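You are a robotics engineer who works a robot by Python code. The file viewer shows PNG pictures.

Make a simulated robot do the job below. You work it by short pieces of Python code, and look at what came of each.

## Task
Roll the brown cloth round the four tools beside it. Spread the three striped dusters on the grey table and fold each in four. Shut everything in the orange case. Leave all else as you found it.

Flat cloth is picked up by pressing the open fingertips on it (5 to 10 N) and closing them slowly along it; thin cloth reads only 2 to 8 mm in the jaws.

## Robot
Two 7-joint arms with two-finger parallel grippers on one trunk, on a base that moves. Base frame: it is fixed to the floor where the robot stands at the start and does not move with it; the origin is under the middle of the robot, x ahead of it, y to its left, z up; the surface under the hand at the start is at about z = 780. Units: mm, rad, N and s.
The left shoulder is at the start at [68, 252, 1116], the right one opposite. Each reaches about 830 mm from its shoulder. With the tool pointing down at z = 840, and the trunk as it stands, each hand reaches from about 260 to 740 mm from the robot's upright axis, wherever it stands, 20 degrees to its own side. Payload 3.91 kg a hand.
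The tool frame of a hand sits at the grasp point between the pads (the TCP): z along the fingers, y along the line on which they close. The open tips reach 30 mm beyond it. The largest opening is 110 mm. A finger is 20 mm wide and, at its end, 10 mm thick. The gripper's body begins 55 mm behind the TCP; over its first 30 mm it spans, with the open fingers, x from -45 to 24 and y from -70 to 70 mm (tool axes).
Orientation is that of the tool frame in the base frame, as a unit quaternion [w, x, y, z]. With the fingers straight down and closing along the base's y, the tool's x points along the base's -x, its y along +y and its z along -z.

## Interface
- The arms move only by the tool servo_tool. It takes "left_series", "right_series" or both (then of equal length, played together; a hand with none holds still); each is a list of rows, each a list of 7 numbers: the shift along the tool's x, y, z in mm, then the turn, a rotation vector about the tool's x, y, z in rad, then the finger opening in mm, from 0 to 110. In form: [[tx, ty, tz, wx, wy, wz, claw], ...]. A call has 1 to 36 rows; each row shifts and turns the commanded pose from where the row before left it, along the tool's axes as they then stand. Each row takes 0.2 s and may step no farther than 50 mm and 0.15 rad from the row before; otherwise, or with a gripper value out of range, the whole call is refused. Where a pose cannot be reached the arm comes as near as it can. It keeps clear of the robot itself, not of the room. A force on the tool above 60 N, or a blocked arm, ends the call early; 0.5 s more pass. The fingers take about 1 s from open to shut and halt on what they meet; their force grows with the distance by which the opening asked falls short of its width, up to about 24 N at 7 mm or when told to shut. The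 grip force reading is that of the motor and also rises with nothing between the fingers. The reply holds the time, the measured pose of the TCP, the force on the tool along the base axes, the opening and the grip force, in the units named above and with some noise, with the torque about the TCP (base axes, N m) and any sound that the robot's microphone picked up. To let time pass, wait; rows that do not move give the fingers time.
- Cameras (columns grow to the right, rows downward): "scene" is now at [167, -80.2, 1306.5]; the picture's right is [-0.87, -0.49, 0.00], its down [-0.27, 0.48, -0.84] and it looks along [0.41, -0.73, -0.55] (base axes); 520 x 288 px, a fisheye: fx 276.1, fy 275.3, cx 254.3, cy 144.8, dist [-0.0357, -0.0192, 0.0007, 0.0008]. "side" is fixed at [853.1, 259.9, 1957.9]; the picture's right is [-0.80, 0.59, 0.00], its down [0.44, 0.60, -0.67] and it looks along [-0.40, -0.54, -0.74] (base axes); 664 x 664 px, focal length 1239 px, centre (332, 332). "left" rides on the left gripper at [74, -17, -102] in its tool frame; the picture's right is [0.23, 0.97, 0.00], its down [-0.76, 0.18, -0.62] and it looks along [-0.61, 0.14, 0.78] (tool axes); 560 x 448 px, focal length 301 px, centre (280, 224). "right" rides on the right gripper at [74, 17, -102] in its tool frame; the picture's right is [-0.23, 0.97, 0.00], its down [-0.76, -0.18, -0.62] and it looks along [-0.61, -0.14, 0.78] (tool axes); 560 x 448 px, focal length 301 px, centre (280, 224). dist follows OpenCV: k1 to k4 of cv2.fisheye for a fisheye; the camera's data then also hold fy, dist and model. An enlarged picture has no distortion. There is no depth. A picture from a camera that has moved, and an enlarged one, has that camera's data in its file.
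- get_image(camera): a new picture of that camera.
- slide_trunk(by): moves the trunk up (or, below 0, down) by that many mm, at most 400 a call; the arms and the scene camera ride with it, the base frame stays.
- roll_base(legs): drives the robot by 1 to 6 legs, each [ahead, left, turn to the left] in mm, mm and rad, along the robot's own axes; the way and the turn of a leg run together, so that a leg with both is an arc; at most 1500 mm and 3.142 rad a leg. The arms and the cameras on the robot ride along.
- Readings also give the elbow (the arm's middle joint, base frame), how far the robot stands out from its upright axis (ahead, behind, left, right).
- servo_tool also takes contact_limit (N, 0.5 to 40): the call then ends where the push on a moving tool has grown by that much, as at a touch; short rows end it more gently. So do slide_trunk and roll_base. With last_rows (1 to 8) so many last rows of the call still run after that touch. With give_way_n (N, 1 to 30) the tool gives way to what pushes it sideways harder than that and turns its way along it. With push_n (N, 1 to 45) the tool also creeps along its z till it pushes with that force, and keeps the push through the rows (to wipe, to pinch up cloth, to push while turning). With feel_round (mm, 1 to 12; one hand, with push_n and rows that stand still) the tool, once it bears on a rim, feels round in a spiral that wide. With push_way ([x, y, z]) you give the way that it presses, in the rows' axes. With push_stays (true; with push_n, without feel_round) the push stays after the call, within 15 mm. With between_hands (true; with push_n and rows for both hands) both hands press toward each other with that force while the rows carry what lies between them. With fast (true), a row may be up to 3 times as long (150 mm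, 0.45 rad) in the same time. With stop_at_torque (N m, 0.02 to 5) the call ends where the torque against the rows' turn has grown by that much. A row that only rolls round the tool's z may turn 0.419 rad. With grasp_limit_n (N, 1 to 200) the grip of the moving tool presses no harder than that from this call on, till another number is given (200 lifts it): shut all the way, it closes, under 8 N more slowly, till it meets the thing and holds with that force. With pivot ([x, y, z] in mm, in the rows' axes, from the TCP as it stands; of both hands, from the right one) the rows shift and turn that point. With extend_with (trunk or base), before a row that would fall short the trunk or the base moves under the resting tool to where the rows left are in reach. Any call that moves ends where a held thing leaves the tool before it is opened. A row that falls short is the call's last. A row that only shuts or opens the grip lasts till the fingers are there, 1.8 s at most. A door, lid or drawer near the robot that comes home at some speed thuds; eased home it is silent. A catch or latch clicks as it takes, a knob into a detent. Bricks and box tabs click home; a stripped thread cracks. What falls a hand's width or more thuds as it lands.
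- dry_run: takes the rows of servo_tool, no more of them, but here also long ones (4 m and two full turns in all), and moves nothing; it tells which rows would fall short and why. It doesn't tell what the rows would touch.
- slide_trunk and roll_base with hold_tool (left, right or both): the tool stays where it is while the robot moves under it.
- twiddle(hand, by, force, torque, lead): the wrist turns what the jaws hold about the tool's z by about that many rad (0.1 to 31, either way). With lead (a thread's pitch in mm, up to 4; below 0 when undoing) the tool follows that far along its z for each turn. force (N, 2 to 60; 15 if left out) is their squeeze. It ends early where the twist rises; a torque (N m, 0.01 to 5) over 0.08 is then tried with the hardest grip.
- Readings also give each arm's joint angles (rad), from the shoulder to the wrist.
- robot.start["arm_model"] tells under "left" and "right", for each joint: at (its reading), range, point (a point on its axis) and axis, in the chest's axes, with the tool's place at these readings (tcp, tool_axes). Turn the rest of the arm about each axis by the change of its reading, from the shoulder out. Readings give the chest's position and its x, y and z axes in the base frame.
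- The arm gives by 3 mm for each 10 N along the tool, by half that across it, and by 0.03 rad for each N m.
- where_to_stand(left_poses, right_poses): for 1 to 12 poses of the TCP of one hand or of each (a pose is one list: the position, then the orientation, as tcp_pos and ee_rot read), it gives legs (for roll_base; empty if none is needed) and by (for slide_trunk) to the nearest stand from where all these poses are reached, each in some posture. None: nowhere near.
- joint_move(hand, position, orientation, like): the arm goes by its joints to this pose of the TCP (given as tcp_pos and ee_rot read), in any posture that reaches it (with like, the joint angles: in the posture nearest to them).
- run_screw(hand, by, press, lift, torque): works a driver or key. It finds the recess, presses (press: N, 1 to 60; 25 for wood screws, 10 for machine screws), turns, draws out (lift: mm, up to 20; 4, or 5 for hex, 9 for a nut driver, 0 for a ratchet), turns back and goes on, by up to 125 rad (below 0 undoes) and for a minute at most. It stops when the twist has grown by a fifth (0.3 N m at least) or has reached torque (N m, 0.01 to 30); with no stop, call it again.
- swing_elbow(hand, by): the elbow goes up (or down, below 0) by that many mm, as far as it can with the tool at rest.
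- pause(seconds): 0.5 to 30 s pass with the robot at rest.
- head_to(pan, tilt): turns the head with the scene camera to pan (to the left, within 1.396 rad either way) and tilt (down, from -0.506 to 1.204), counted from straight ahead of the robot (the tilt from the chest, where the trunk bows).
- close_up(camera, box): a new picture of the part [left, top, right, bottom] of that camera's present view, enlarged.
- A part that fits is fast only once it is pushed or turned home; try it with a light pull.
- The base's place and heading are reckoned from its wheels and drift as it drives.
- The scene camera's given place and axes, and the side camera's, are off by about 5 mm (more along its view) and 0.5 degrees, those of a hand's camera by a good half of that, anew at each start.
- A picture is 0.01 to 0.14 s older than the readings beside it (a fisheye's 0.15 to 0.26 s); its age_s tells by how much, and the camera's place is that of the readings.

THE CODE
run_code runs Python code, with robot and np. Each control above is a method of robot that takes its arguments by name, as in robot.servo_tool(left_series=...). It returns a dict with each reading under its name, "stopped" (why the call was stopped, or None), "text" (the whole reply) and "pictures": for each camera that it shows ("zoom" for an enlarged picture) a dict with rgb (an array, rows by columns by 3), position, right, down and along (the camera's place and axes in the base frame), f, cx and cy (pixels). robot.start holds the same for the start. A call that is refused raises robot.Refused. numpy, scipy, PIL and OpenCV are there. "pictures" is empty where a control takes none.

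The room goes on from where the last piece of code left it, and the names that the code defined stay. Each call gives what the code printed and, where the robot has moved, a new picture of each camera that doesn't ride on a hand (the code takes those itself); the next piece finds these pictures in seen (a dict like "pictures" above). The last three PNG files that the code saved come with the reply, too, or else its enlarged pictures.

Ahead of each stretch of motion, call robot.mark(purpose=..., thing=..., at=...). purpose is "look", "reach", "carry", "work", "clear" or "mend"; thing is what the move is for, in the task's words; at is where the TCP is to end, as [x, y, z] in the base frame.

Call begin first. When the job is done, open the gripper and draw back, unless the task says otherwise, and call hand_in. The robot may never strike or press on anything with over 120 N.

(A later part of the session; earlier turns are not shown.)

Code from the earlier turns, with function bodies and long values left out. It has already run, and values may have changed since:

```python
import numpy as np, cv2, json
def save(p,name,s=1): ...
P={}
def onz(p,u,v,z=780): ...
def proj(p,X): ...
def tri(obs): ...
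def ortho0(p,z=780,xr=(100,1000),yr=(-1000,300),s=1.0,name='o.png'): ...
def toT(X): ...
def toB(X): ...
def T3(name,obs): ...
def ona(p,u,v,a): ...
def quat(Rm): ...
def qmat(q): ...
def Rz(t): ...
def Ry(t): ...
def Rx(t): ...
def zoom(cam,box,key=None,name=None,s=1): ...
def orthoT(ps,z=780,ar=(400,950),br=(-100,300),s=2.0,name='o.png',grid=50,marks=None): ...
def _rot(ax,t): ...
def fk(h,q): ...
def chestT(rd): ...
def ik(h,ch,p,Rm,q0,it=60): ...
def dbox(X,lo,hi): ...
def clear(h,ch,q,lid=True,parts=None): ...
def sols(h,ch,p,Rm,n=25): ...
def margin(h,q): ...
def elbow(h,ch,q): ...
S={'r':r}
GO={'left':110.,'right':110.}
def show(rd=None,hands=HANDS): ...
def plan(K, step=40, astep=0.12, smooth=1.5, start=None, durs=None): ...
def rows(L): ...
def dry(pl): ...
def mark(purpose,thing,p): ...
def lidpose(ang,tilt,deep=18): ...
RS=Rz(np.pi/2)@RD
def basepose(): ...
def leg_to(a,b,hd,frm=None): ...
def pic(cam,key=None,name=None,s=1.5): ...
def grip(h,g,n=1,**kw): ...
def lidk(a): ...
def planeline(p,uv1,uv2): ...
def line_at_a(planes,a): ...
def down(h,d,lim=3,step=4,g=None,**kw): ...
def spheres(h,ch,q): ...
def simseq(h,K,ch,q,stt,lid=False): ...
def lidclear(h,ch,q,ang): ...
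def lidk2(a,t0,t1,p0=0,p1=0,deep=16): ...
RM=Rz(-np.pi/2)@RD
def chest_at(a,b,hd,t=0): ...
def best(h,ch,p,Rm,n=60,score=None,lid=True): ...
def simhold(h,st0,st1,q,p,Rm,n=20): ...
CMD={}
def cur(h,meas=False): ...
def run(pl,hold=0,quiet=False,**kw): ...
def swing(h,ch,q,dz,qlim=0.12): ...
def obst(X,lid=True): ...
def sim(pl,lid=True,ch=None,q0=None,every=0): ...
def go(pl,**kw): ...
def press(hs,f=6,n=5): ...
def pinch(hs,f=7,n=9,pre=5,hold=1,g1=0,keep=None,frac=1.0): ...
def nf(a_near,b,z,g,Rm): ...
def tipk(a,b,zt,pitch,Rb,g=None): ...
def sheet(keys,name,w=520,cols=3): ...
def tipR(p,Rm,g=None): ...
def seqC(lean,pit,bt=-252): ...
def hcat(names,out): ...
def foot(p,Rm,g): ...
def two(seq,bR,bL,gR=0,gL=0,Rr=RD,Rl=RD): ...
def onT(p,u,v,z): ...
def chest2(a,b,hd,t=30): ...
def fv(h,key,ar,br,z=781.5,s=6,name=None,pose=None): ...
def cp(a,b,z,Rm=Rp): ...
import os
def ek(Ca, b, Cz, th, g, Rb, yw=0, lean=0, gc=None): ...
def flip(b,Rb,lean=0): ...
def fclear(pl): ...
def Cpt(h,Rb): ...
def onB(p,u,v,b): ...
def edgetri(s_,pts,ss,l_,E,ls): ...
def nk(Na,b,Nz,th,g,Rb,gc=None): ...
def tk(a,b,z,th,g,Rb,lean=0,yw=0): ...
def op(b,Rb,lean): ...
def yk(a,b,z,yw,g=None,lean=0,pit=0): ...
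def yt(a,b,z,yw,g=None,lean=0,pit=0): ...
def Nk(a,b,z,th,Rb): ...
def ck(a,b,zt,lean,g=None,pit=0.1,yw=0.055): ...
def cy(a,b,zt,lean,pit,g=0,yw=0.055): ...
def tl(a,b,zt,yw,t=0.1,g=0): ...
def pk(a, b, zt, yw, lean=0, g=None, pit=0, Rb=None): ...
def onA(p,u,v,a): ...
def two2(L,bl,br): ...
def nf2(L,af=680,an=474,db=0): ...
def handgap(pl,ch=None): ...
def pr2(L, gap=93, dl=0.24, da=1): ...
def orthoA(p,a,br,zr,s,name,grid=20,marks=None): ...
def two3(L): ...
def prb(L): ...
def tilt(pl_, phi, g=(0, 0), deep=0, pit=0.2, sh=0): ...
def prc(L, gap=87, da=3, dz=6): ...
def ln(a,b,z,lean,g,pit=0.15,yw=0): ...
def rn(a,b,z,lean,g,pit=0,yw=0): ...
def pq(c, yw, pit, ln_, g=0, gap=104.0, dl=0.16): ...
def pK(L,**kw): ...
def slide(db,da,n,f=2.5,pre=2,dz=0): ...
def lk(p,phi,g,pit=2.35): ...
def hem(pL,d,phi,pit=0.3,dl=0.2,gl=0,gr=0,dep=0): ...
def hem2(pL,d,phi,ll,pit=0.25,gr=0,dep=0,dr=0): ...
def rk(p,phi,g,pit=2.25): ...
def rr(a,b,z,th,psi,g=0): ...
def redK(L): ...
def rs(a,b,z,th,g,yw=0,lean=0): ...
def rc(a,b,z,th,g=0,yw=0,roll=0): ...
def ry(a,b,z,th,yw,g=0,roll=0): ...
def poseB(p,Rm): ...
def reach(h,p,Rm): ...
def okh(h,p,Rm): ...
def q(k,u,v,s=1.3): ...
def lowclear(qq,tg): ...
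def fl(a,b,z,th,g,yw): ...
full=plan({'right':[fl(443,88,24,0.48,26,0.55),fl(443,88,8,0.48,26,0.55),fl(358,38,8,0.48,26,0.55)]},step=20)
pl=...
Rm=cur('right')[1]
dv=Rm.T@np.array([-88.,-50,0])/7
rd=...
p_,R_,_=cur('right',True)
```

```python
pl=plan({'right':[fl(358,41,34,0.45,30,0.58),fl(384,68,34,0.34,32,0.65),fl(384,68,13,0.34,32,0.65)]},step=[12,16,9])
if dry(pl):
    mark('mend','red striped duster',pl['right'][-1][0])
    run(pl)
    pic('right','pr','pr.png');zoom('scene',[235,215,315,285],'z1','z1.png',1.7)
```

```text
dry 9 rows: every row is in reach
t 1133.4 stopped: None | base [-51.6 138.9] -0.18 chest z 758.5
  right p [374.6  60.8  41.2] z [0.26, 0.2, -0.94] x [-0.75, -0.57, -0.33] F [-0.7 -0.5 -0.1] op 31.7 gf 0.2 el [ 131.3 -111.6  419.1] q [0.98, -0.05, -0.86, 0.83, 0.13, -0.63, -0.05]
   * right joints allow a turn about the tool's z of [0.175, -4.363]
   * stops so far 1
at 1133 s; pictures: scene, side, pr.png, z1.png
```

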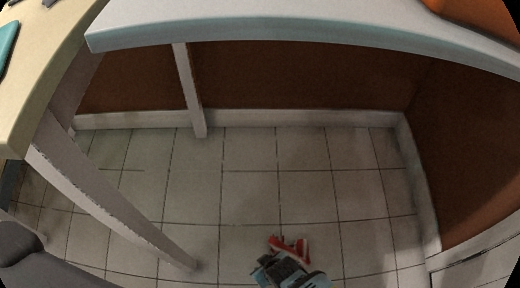

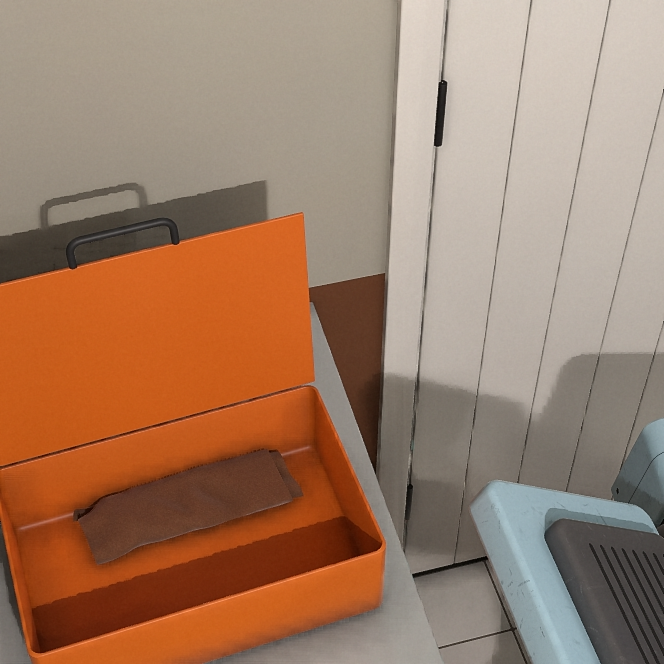

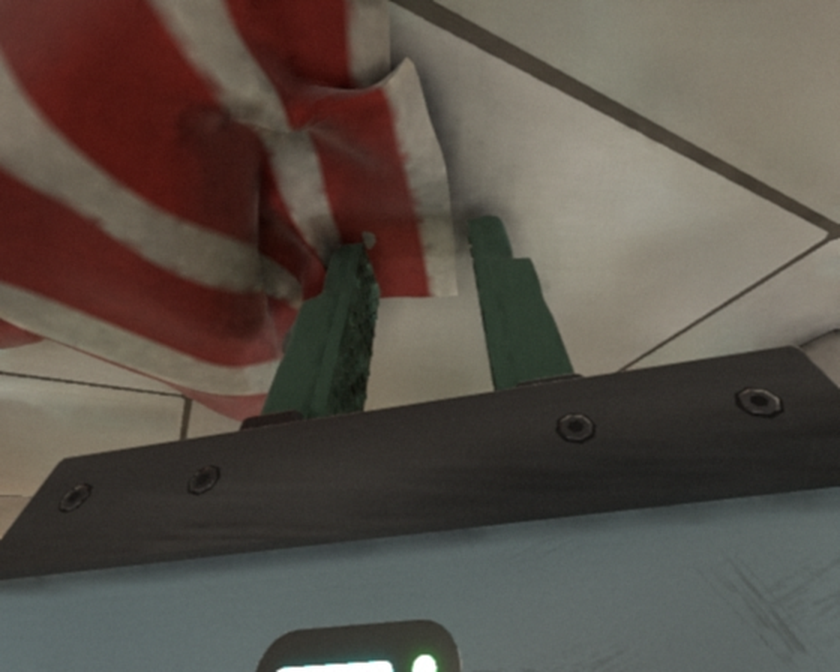

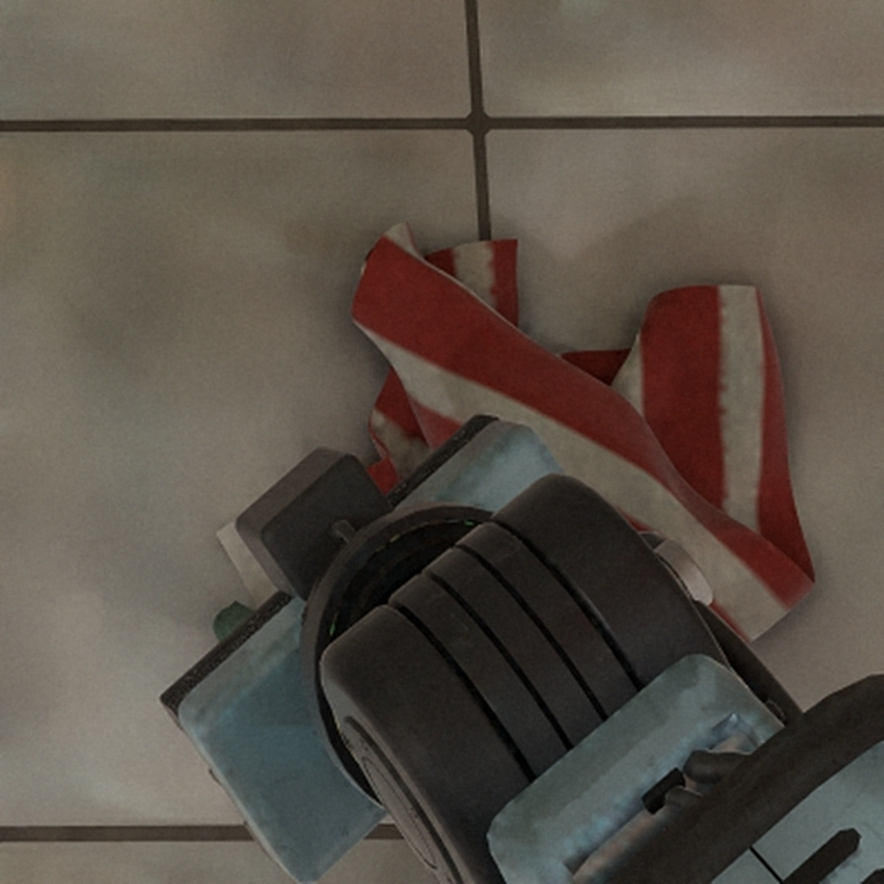

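```python
pl=plan({'right':[fl(392,68,17,0.34,30,0.65),fl(399,64,17,0.34,28,0.65),fl(399,64,11.5,0.34,28,0.65)]},step=[8,8,5],smooth=1)
if dry(pl):
    mark('mend','red striped duster',pl['right'][-1][0])
    run(pl,quiet=True)
    Rm=cur('right')[1]
    rd=robot.servo_tool(right_series=[[0,0,0,0,0,0,28]]*2+[[0,0,0,0,0,0,g] for g in (23,18,13,8,4,0,0)],push_n=6,push_way=[float(x) for x in Rm.T@np.array([0,0,-1.])]);S['r']=rd;CMD.pop('right',None);GO['right']=0;show(rd,['right'])
    pic('right','pr','pr.png')
```

```text
dry 5 rows: every row is in reach
t 1142.0 stopped: None | base [-51.6 138.9] -0.18 chest z 758.5
  right p [392.2  58.5  37.3] z [0.26, 0.2, -0.94] x [-0.75, -0.57, -0.33] F [-1.3 -1.4  5.5] op 1.2 gf 1.8 el [ 151.4 -102.9  425. ] q [1.04, -0.08, -0.85, 0.72, 0.17, -0.58, -0.09]
   * left_mean force [2.38, -0.19, -1.7]
   * right_mean force [-1.84, -0.56, 5.85]
   * right joints allow a turn about the tool's z of [0.175, -4.189]
   * stops so far 1
at 1142 s; pictures: scene, side, pr.png
```

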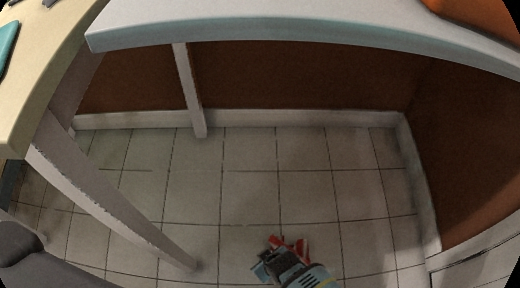

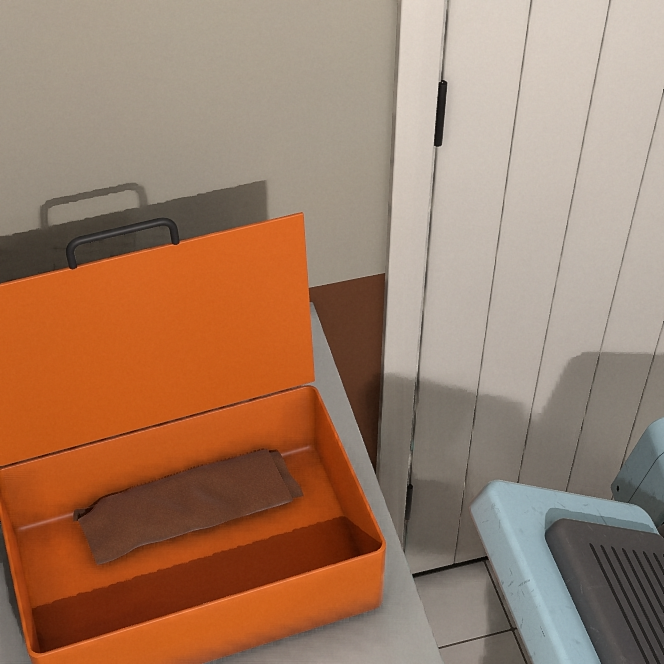

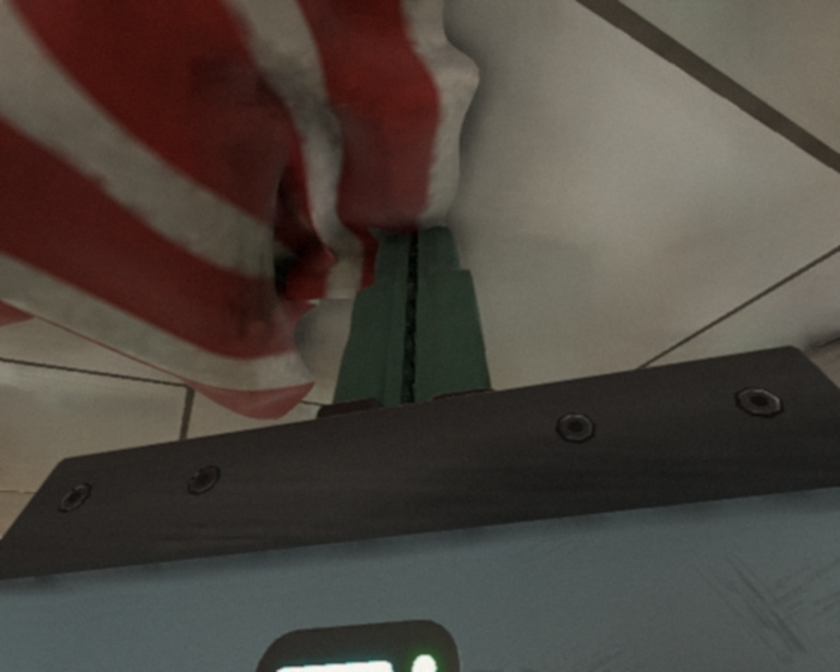

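```python
pl=plan({'right':[fl(400,65,30,0.34,20,0.65),fl(380,50,38,0.3,36,0.65)]},step=[12,12],smooth=1)
if dry(pl):
    mark('mend','red striped duster',pl['right'][-1][0])
    run(pl)
    pic('right','pr2','pr.png');zoom('scene',[235,215,315,285],'z1','z1.png',1.7)
```

```text
dry 5 rows: every row is in reach
t 1143.4 stopped: None | base [-51.6 138.9] -0.18 chest z 758.5
  right p [371.2  43.3  66.7] z [0.23, 0.17, -0.96] x [-0.76, -0.58, -0.29] F [-0.6 -0.3 -0.4] op 36.3 gf 0.1 el [ 111.7 -136.2  414. ] q [0.94, 0.03, -0.85, 1.05, 0.13, -0.81, -0.05]
   * right joints allow a turn about the tool's z of [0.349, -4.363]
   * stops so far 1
at 1143 s; pictures: scene, side, pr.png, z1.png
```

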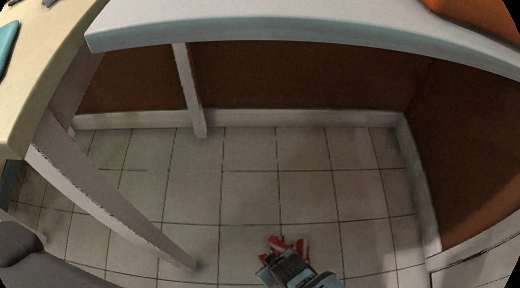

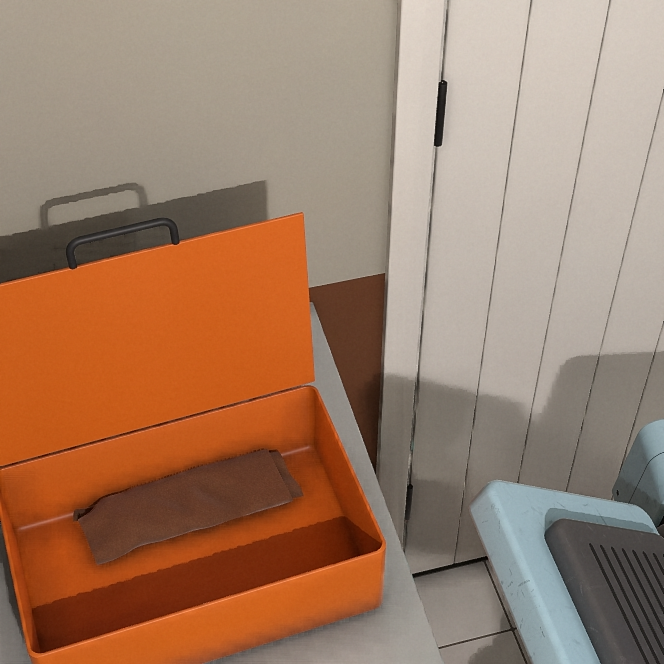

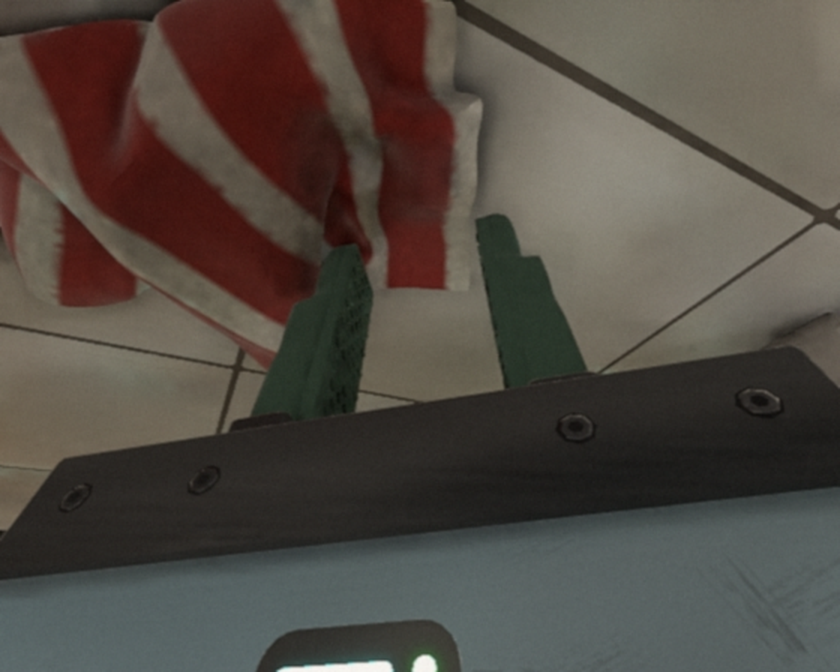

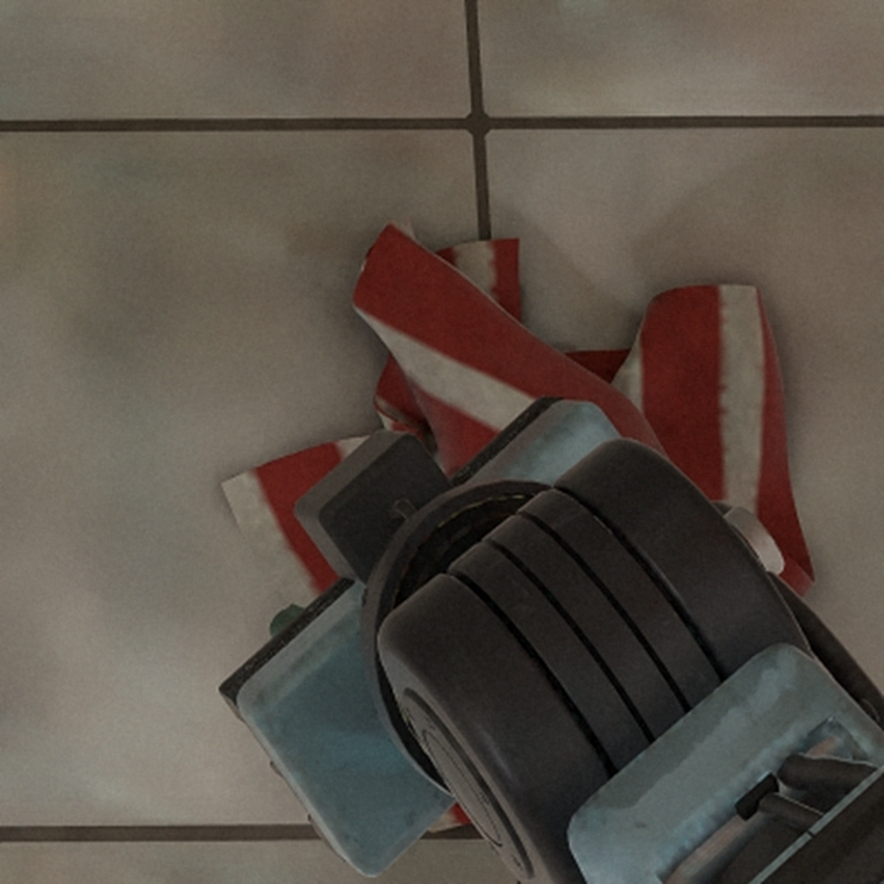

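```python
for nm,uv in [('corner',(470,291)),('edge',(474,215)),('hem',(388,287))]: print(nm,[onT(P['pr2'],uv[0]/1.5,uv[1]/1.5,z).round(0).tolist() for z in (7,11)])
print('scene',onT(P['z1'],221/1.7,482/1.7,8),onT(P['z1'],290/1.7,605/1.7,38),onT(P['z1'],275/1.7,590/1.7,8))
for th in (0.0,0.06,0.12,0.18):
    pl=plan({'right':[fl(400,62,25,th,28,0.65),fl(400,62,7,th,28,0.65)]},step=15);print(th,end=' ');dry(pl)
```

```text
corner [[413.0, 91.0, 7.0], [409.0, 88.0, 11.0]]
edge [[373.0, 70.0, 7.0], [370.0, 68.0, 11.0]]
hem [[423.0, 55.0, 7.0], [419.0, 53.0, 11.0]]
scene [403.1  86.3   8. ] [365.6  67.9  38. ] [373.4  71.2   8. ]
0.0 dry 6 rows: right hand would fall short: row 5, 6 (row 5: the arm is stretched; short by 8.0 mm and 0.017 rad; no clear posture reaches the last pose from here; it does with the base 141.0 mm ahead and 141.0 to the left; with extend_with the robot looks for a place from which the rows are in reach)
0.06 dry 6 rows: every row is in reach
0.12 dry 5 rows: every row is in reach
0.18 dry 5 rows: every row is in reach
at 1143 s; pictures: scene, side
```

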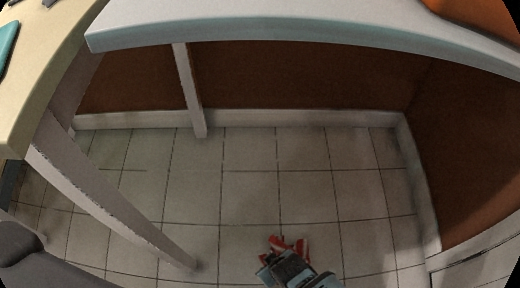

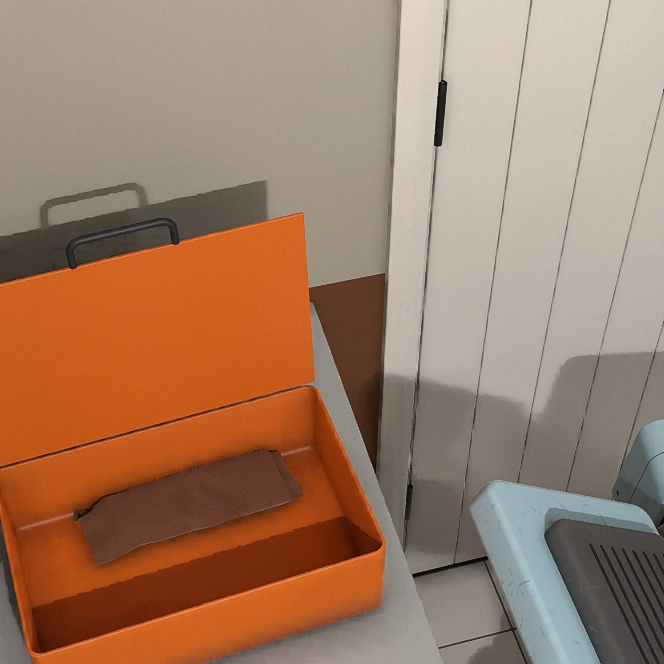

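```python
pl=plan({'right':[fl(402,59,26,0.08,26,0.5),fl(402,59,10,0.08,26,0.5)]},step=[13,8])
if dry(pl):
    mark('mend','red striped duster',pl['right'][-1][0])
    run(pl,quiet=True)
    pic('right','pr2','a.png',1.2)
    pinch(['right'],f=6,n=6,pre=3)
    pic('right','pr','b.png',1.2);hcat(['a.png','b.png'],'ab.png');os.remove('a.png');os.remove('b.png')
```

```text
dry 7 rows: every row is in reach
t 1147.5 stopped: None | base [-51.6 138.9] -0.18 chest z 759.2
  right p [404.7  55.6  38. ] z [0.09, 0.03, -1.0] x [-0.88, -0.47, -0.09] F [-0.7 -0.4 -0.3] op 25.3 gf 0.1 el [226.4 -41.2 473.8] q [1.27, -0.32, -0.76, 0.21, 0.1, -0.65, 0.06]
   * left_mean force [2.43, -0.13, -1.96]
   * right_mean force [-0.87, -0.12, -0.39]
   * right hand out of reach, approached as far as the arm can row 3 (row 3: the arm is stretched; short by 0.0 mm and 0.0 rad)
   * right joints allow a turn about the tool's z of [2.618, 0.0]
   * stops so far 1
at 1147 s; pictures: scene, side, ab.png
```

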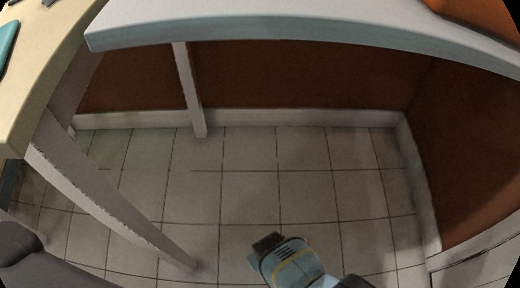

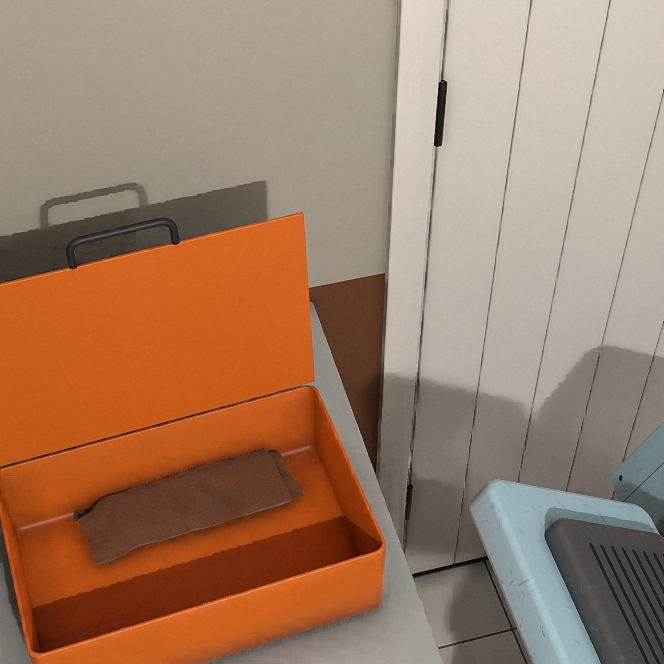

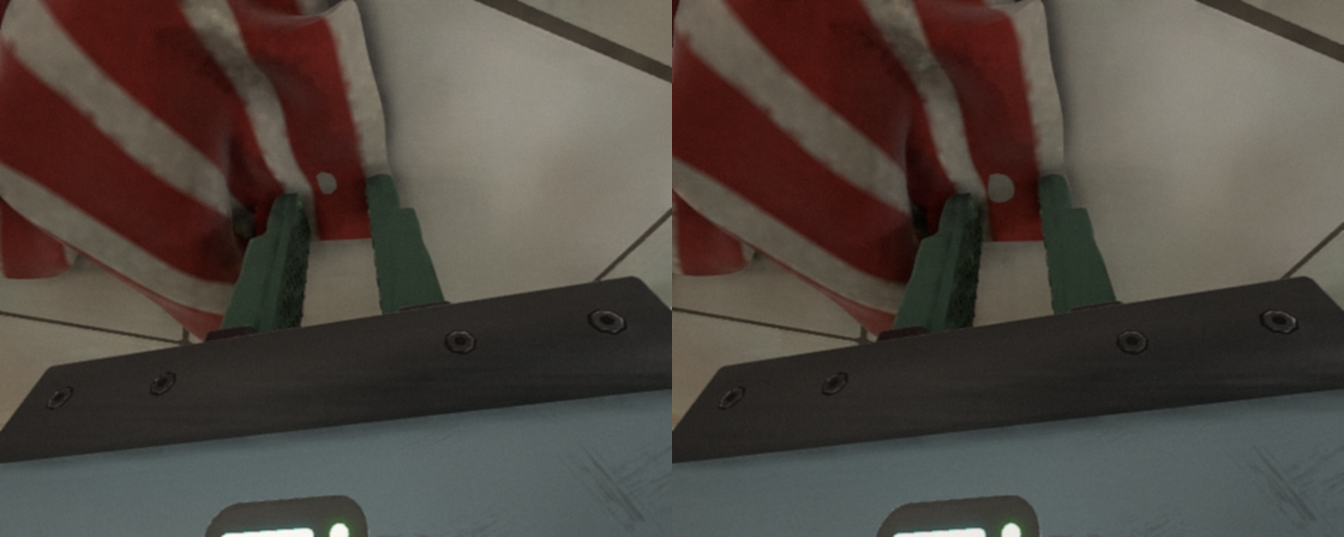

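```python
GO['right']=26;CMD.pop('right',None)
pl=plan({'right':[fl(399,54,6.0,0.09,26,0.5),fl(378,42,5.0,0.04,26,0.5)]},step=[5,7],smooth=0.5)
dry(pl)
mark('mend','red striped duster',pl['right'][-1][0])
run(pl)
pic('right','pr2','a.png',1.2)
```

```text
dry 6 rows: every row is in reach
t 1148.9 stopped: None | base [-51.6 138.9] -0.18 chest z 759.1
  right p [377.6  41.8  34.6] z [0.03, 0.02, -1.0] x [-0.87, -0.48, -0.04] F [-0.4 -0.3  0.2] op 25.3 gf 0.0 el [182.9 -72.9 442. ] q [1.13, -0.2, -0.76, 0.53, 0.08, -0.85, 0.04]
   * right joints allow a turn about the tool's z of [0.349, -3.316]
   * stops so far 1
at 1149 s; pictures: scene, side, a.png
```

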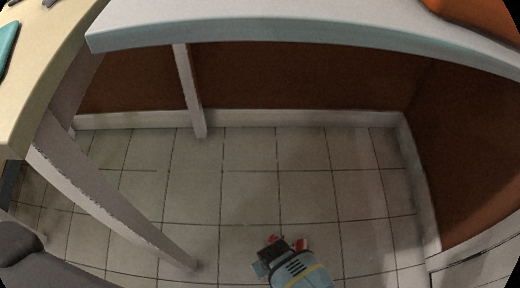

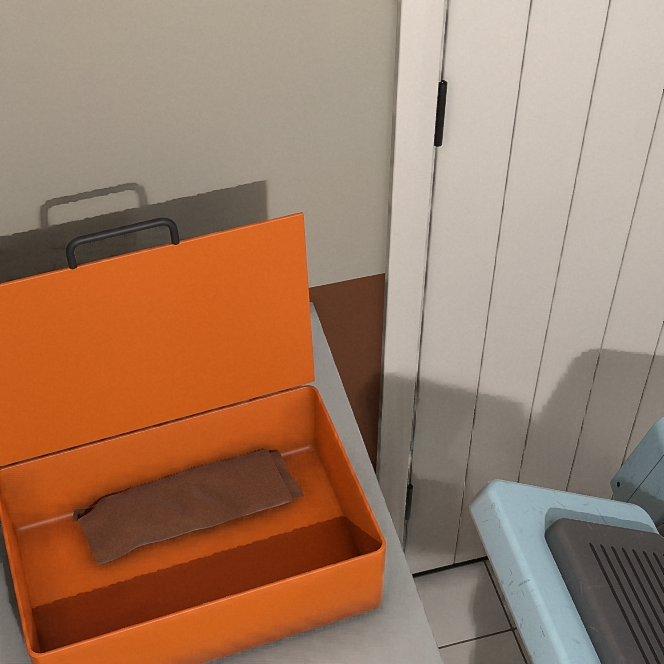

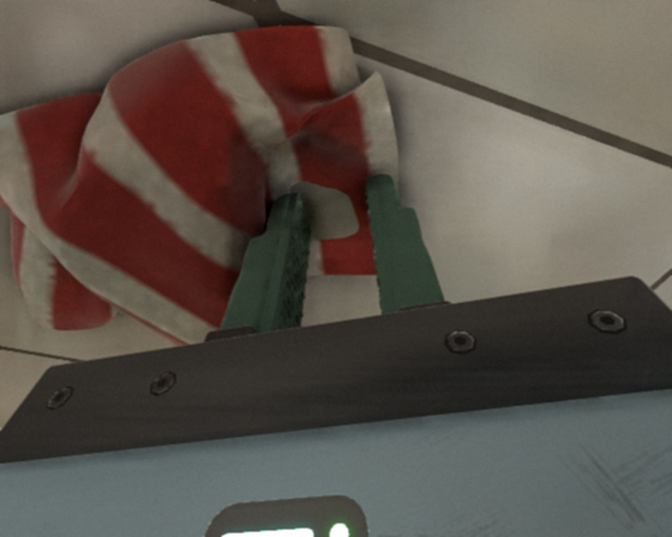

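```python
mark('mend','red striped duster',cur('right')[0])
pinch(['right'],f=7,n=6,pre=4)
pic('right','pr','b.png',1.5)
```

```text
t 1152.0 stopped: None | base [-51.6 138.9] -0.18 chest z 759.1
  right p [379.2  42.2  33.9] z [0.03, 0.02, -1.0] x [-0.88, -0.48, -0.04] F [-0.7 -0.7  6.6] op 2.1 gf 23.8 el [187.5 -71.1 444.2] q [1.14, -0.21, -0.76, 0.51, 0.08, -0.83, 0.04]
   * left_mean force [2.16, 0.01, -1.9]
   * right_mean force [-1.87, 0.26, 6.84]
   * right joints allow a turn about the tool's z of [0.349, -3.316]
   * stops so far 1
at 1152 s; pictures: scene, side, b.png
```

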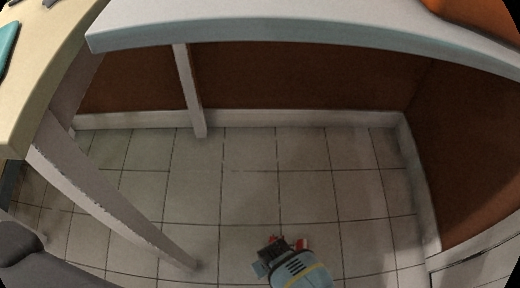

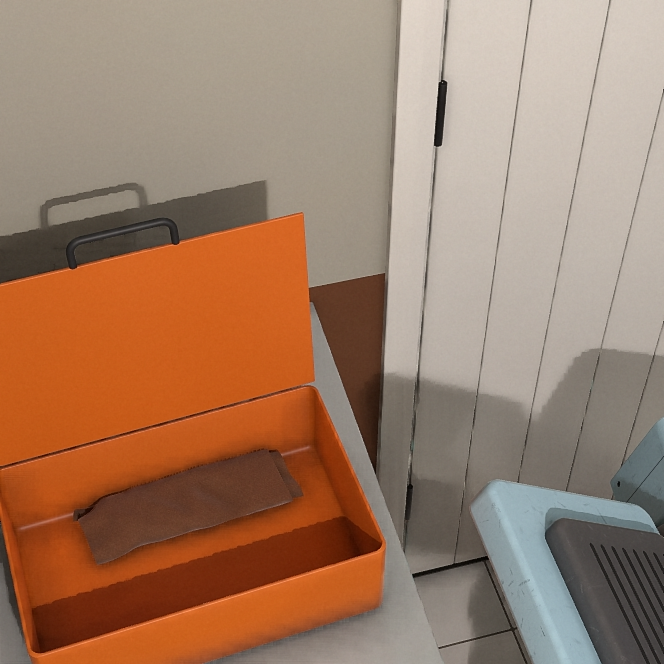

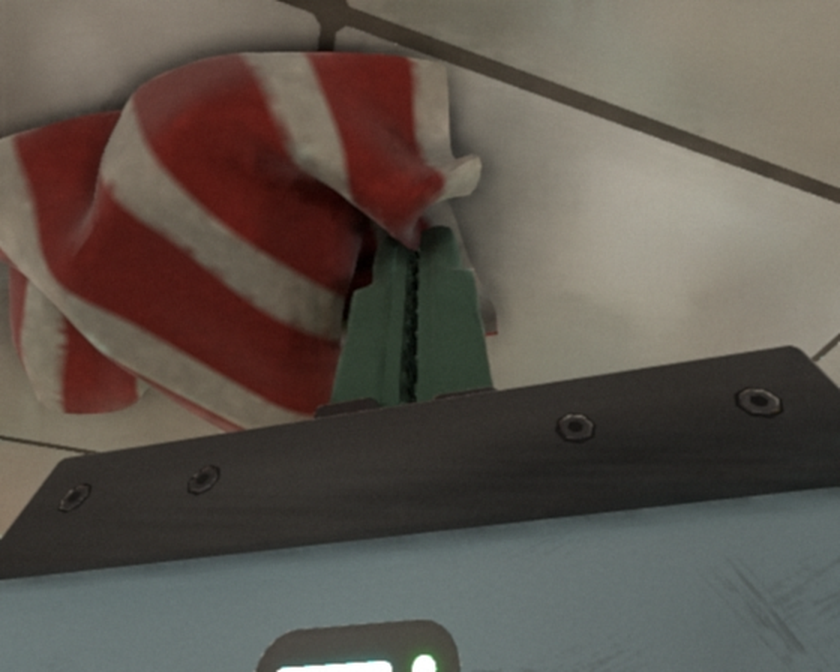

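```python
pl=plan({'right':[fl(378,38,70,0.1,0,0.5),fl(375,-30,200,0.3,0,0.7),fl(350,-120,340,0.55,0,0.9)]},step=[20,34,38])
c=sim(pl)
if dry(pl) and c>10:
    mark('mend','red striped duster',pl['right'][-1][0])
    run(pl)
    pic('right','pr','b.png',1.5);pic('scene','sc','sc.png',2)
```

```text
sim right worst (100, 'wallR', 'elbow', 14) arm (100, 'wallR', 'elbow', 14) ok True q [0.69, 0.77, -0.39, 2.29, 0.83, -1.23, -0.36]
dry 14 rows: every row is in reach
t 1155.1 stopped: None | base [-51.6 138.9] -0.18 chest z 759.3
  right p [ 337.4 -132.3  367.1] z [0.33, 0.4, -0.86] x [-0.53, -0.67, -0.52] F [-0.7 -0.2 -0.6] op 2.1 gf 23.9 el [   7.  -358.9  499. ] q [0.69, 0.78, -0.39, 2.3, 0.82, -1.23, -0.35]
   * right joints allow a turn about the tool's z of [2.967, -3.142]
   * stops so far 1
at 1156 s; pictures: scene, side, b.png, sc.png
```

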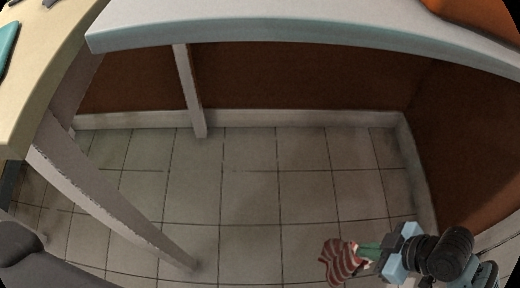

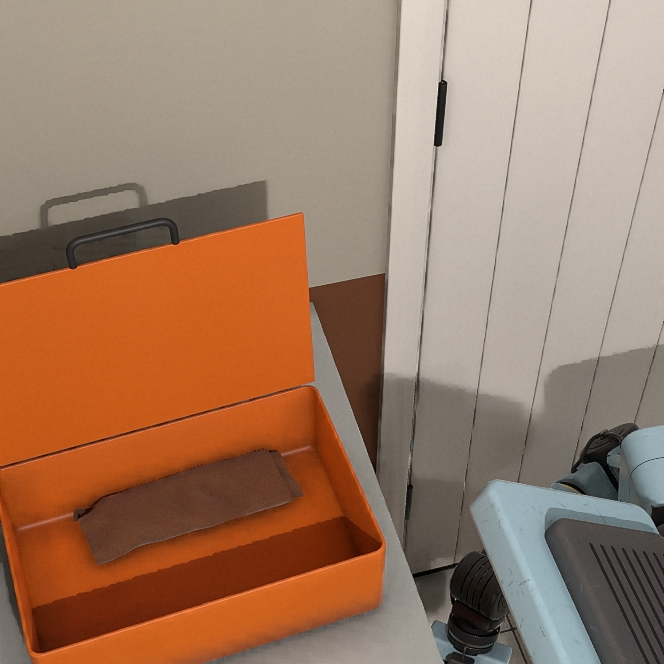

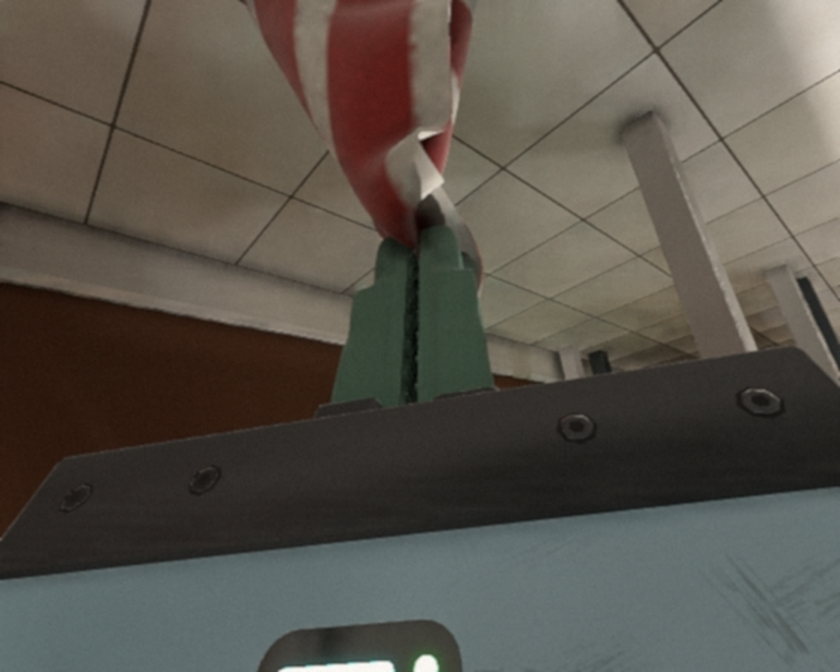

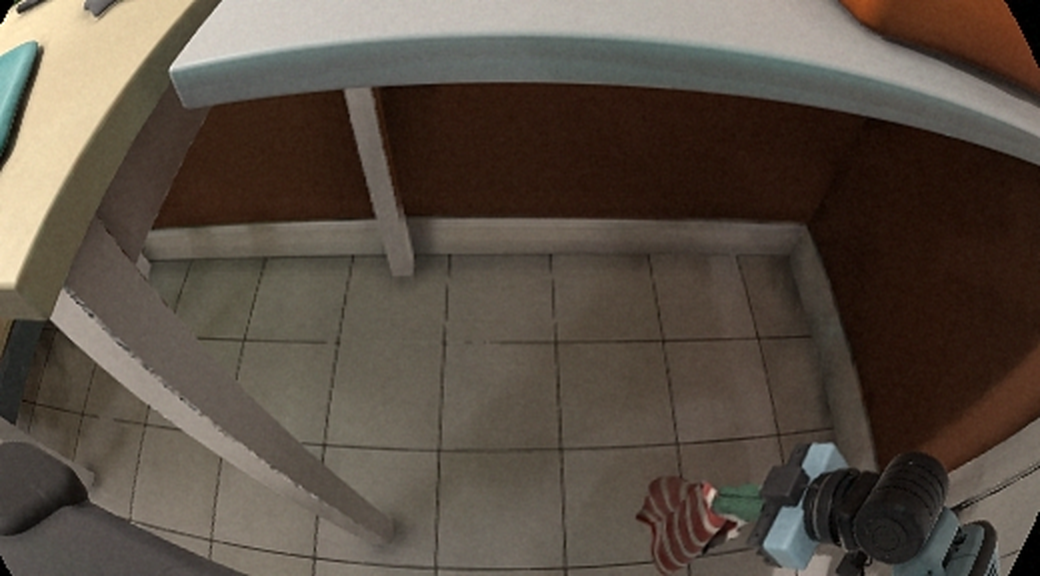

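```python
mark('mend','red striped duster',(337,-132,767))
rd=robot.slide_trunk(by=400);S['r']=rd;CMD.clear();show(rd)
ch=chestT(rd);print(ch[0],np.arcsin(-ch[1][2,0]),rd['trunk travel left (down, up)'])
K={'right':[pk(365,-60,930,0.1,-0.15,0,0.45,Rb=RS),pk(420,20,1120,0,-0.3,0,0.5,Rb=RS)],
   'left':[pk(400,430,1280,0,0.2,24,1.15,Rb=RM),pk(420,330,1080,0,0.3,30,0.6,Rb=RM)]}
pl=plan(K,step=42);c=sim(pl,every=3);handgap(pl);dry(pl)
```

```text
t 1160.9 stopped: None | base [-51.6 138.9] -0.18 chest z 1149.6
  left p [ 330.9  525.7 1353.7] z [0.98, -0.2, -0.07] x [0.2, 0.98, -0.01] F [ 2.   0.7 -1.8] op 23.0 gf 0.1 el [ -43.3  693.9 1160. ] q [2.07, 2.1, -0.61, 2.33, 1.71, -0.87, -1.05]
  right p [ 337.  -132.5  764.5] z [0.33, 0.41, -0.85] x [-0.53, -0.67, -0.52] F [-0.6 -0.1 -0.6] op 2.1 gf 23.9 el [   6.2 -362.4  913.9] q [0.72, 0.82, -0.64, 2.04, 0.98, -1.15, -0.34]
   * stops so far 1
[  -6.9  130.8 1149.6] 0.46072764779151326 [-403.0, 111.0]
    right 0 True [ 337.  -132.5  764.5] el [   6.2 -362.3  914.1] [0.72, 0.82, -0.64, 2.04, 0.98, -1.15, -0.34] (70, 'table', 'body')
    right 3 True [ 341.3 -114.   817.6] el [  37.7 -365.1  925.2] [0.86, 0.81, -0.69, 2.16, 0.94, -1.32, -0.39] (89, 'caseN', 'body')
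    right 6 True [347.2 -88.9 890.1] el [  93.8 -358.4  944.8] [1.09, 0.75, -0.77, 2.28, 0.93, -1.56, -0.49] (99, 'wallR', 'elbow')
    right 9 True [356.  -61.6 966.4] el [ 159.3 -337.9  977.8] [1.34, 0.63, -0.82, 2.31, 0.99, -1.76, -0.59] (119, 'wallR', 'elbow')
    right 12 True [ 384.6  -19.9 1069. ] el [ 230.7 -289.3 1028.8] [1.6, 0.42, -0.75, 2.17, 1.13, -1.9, -0.5] (168, 'wallR', 'elbow')
    right 15 True [ 406.3   11.1 1145.2] el [ 266.7 -250.6 1080.2] [1.78, 0.28, -0.71, 2.0, 1.19, -1.95, -0.46] (166, 'lid', 'elbow')
 sim right worst (70, 'table', 'body', 0) arm (92, 'wallR', 'elbow', 2) ok True q [1.78, 0.28, -0.71, 2.0, 1.19, -1.95, -0.46]
    left 0 True [ 330.3  525.7 1354. ] el [ -42.6  693.9 1159.7] [2.07, 2.1, -0.6, 2.33, 1.72, -0.87, -1.05] (395, 'cream', 'upper')
    left 3 True [ 342.2  500.9 1336.9] el [ -24.5  697.5 1177. ] [1.96, 2.05, -0.51, 2.37, 1.68, -0.95, -0.94] (395, 'cream', 'upper')
    left 6 True [ 358.3  467.  1313.5] el [  15.7  702.1 1197.4] [1.76, 1.94, -0.34, 2.4, 1.63, -1.08, -0.78] (395, 'cream', 'upper')
    left 9 True [ 374.6  430.8 1280.4] el [  68.8  701.6 1211.5] [1.41, 1.82, -0.03, 2.42, 1.6, -1.22, -0.63] (395, 'cream', 'upper')
    left 12 False [ 391.4  378.1 1179.7] el [  96.6  686.1 1256.6] [0.86, 1.9, 0.19, 2.48, 1.61, -1.06, -0.45] (392, 'cream', 'body')
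    left 13 False [ 397.1  360.3 1145.1] el [ 112.9  674.1 1279.3] [0.66, 1.97, 0.25, 2.48, 1.61, -0.97, -0.39] (364, 'cream', 'body')
    left 15 True [ 403.8  338.9 1103.7] el [ 141.4  654.2 1303.9] [0.43, 2.06, 0.31, 2.46, 1.61, -0.85, -0.33] (331, 'cream', 'body')
 sim left worst (331, 'cream', 'body', 15) arm (395, 'cream', 'upper', 0) ok False q [0.43, 2.06, 0.31, 2.46, 1.61, -0.85, -0.33]
 hand gap (273, 15, 'body', 'body')
dry 15 rows: every row is in reach
at 1161 s; pictures: scene, side
```

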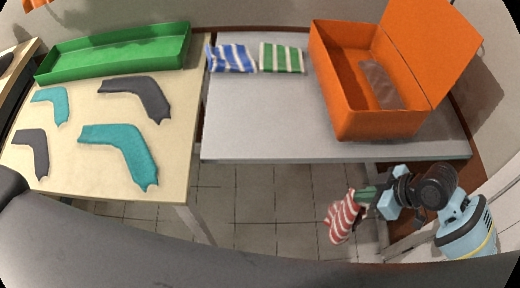

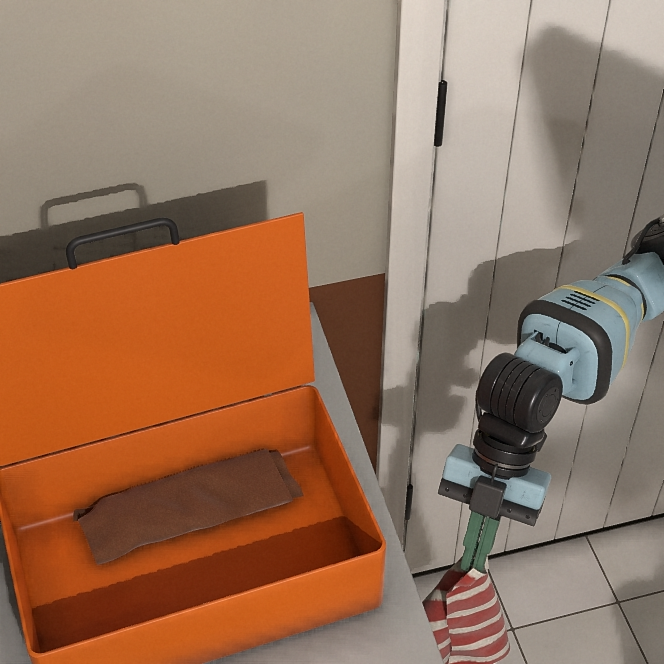

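```python
def ro(a,b,z,th,ln_,yw,g=0): return tipR((a,b,z),Ry(-th)@Rx(-ln_)@Rz(yw)@RS,g)
for yw in (-2.2,-2.6,-2.9):
    K={'right':[ro(360,-60,920,0.4,-0.3,-0.67+(yw+0.67)*0.5),ro(365,40,1070,0.35,-0.3,yw)]}
    pl=plan(K,step=40,astep=0.14);print(yw,len(pl['right']));sim(pl);dry(pl)
for Ks in ([pk(480,420,1320,0,0.2,24,1.15,Rb=RM),pk(470,300,1200,0,0.3,30,0.6,Rb=RM),pk(390,230,930,0,0.8,50,0.1,Rb=RM)],
           [pk(450,400,1330,0,0.2,24,1.1,Rb=RM),pk(440,260,1200,0,0.2,30,0.5,Rb=RM),pk(390,230,930,0,0.8,50,0.1,Rb=RM)]):
    pl=plan({'left':Ks},step=45,astep=0.14);print(len(pl['left']));sim(pl,every=4);dry(pl)
```

```text
-2.2 13
 sim right worst (70, 'table', 'body', 0) arm (95, 'wallR', 'elbow', 0) ok True q [1.7, 0.28, -0.78, 2.13, 1.29, -1.98, 1.94]
dry 12 rows: every row is in reach
-2.6 16
 sim right worst (70, 'table', 'body', 0) arm (95, 'wallR', 'elbow', 0) ok True q [1.7, 0.28, -0.78, 2.13, 1.29, -1.98, 2.34]
dry 15 rows: every row is in reach
-2.9 18
 sim right worst (70, 'table', 'body', 0) arm (95, 'wallR', 'elbow', 0) ok True q [1.7, 0.28, -0.78, 2.13, 1.29, -1.98, 2.64]
dry 17 rows: every row is in reach
17
    left 0 True [ 330.3  525.7 1354. ] el [ -42.6  693.9 1159.7] [2.07, 2.1, -0.6, 2.33, 1.72, -0.87, -1.05] (395, 'cream', 'upper')
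    left 4 True [ 436.1  438.5 1333.8] el [  78.4  683.9 1267. ] [0.95, 1.94, 0.29, 2.19, 1.57, -1.02, -0.71] (395, 'cream', 'upper')
    left 8 True [ 453.5  326.5 1239.3] el [ 133.   610.1 1365.7] [0.43, 2.27, 0.52, 2.1, 2.0, -0.91, -0.62] (395, 'cream', 'upper')
    left 12 True [ 420.   279.5 1083.7] el [ 193.8  625.5 1314.5] [0.12, 2.15, 0.46, 2.29, 2.02, -0.61, -0.57] (318, 'cream', 'cam')
    left 16 True [387.9 251.5 950.8] el [ 252.3  632.4 1225.7] [-0.43, 2.05, 0.56, 2.28, 2.12, -0.35, -0.86] (162, 'cream', 'cam')
 sim left worst (162, 'cream', 'cam', 16) arm (250, 'cream', 'wrist', 16) ok True q [-0.43, 2.05, 0.56, 2.28, 2.12, -0.35, -0.86]
dry 16 rows: every row is in reach
17
    left 0 True [ 330.3  525.7 1354. ] el [ -42.6  693.9 1159.7] [2.07, 2.1, -0.6, 2.33, 1.72, -0.87, -1.05] (395, 'cream', 'upper')
    left 4 True [ 413.2  416.7 1342.1] el [  61.6  670.3 1297.5] [0.93, 2.05, 0.35, 2.19, 1.7, -1.03, -0.68] (395, 'cream', 'upper')
    left 8 True [ 425.5  290.3 1246.3] el [ 126.8  569.1 1403.6] [0.43, 2.44, 0.59, 2.1, 2.13, -0.98, -0.54] (395, 'cream', 'upper')
    left 12 True [ 406.9  258.7 1088.2] el [ 199.1  597.2 1345.8] [0.12, 2.28, 0.49, 2.3, 2.08, -0.61, -0.49] (329, 'cream', 'body')
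    left 16 True [387.9 251.5 950.8] el [ 252.2  632.5 1225.4] [-0.43, 2.05, 0.56, 2.28, 2.11, -0.35, -0.85] (162, 'cream', 'cam')
 sim left worst (162, 'cream', 'cam', 16) arm (250, 'cream', 'wrist', 16) ok True q [-0.43, 2.05, 0.56, 2.28, 2.11, -0.35, -0.85]
dry 16 rows: every row is in reach
at 1162 s; pictures: scene, side
```

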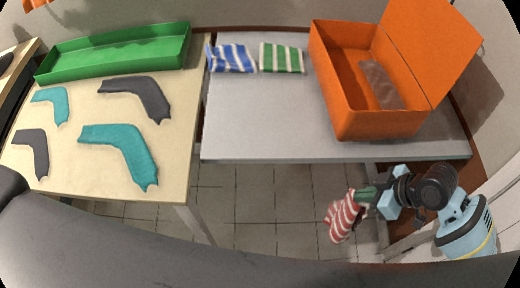

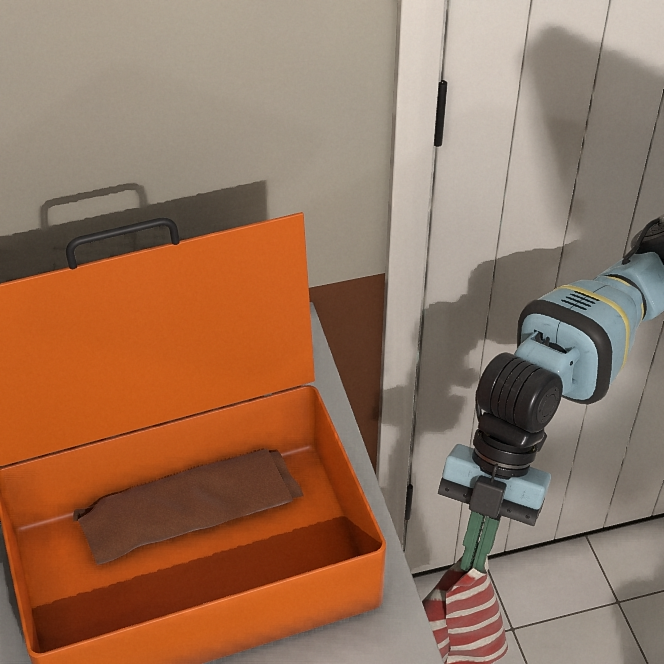

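```python
yw=-2.7
pl=plan({'right':[ro(360,-60,920,0.4,-0.3,-0.67+(yw+0.67)*0.5),ro(365,40,1070,0.35,-0.3,yw)]},step=40,astep=0.14)
if dry(pl):
    mark('mend','red striped duster',pl['right'][-1][0])
    run(pl)
    zoom('scene',[200,40,360,230],'z1','z1.png',1.7);pic('right','pr','pr.png');pic('left','pl','pl.png')
```

```text
dry 16 rows: every row is in reach
t 1165.1 stopped: None | base [-51.6 138.9] -0.18 chest z 1149.1
  right p [ 356.    31.9 1098.6] z [0.33, 0.3, -0.9] x [-0.49, 0.86, 0.11] F [-0.7 -0.2 -0.6] op 1.8 gf 23.8 el [ 257.2 -274.8 1090.9] q [1.82, 0.37, -0.9, 2.12, 1.38, -1.83, 2.47]
   * right joints allow a turn about the tool's z of [0.524, -5.411]
   * stops so far 1
at 1166 s; pictures: scene, side, z1.png, pr.png, pl.png
```

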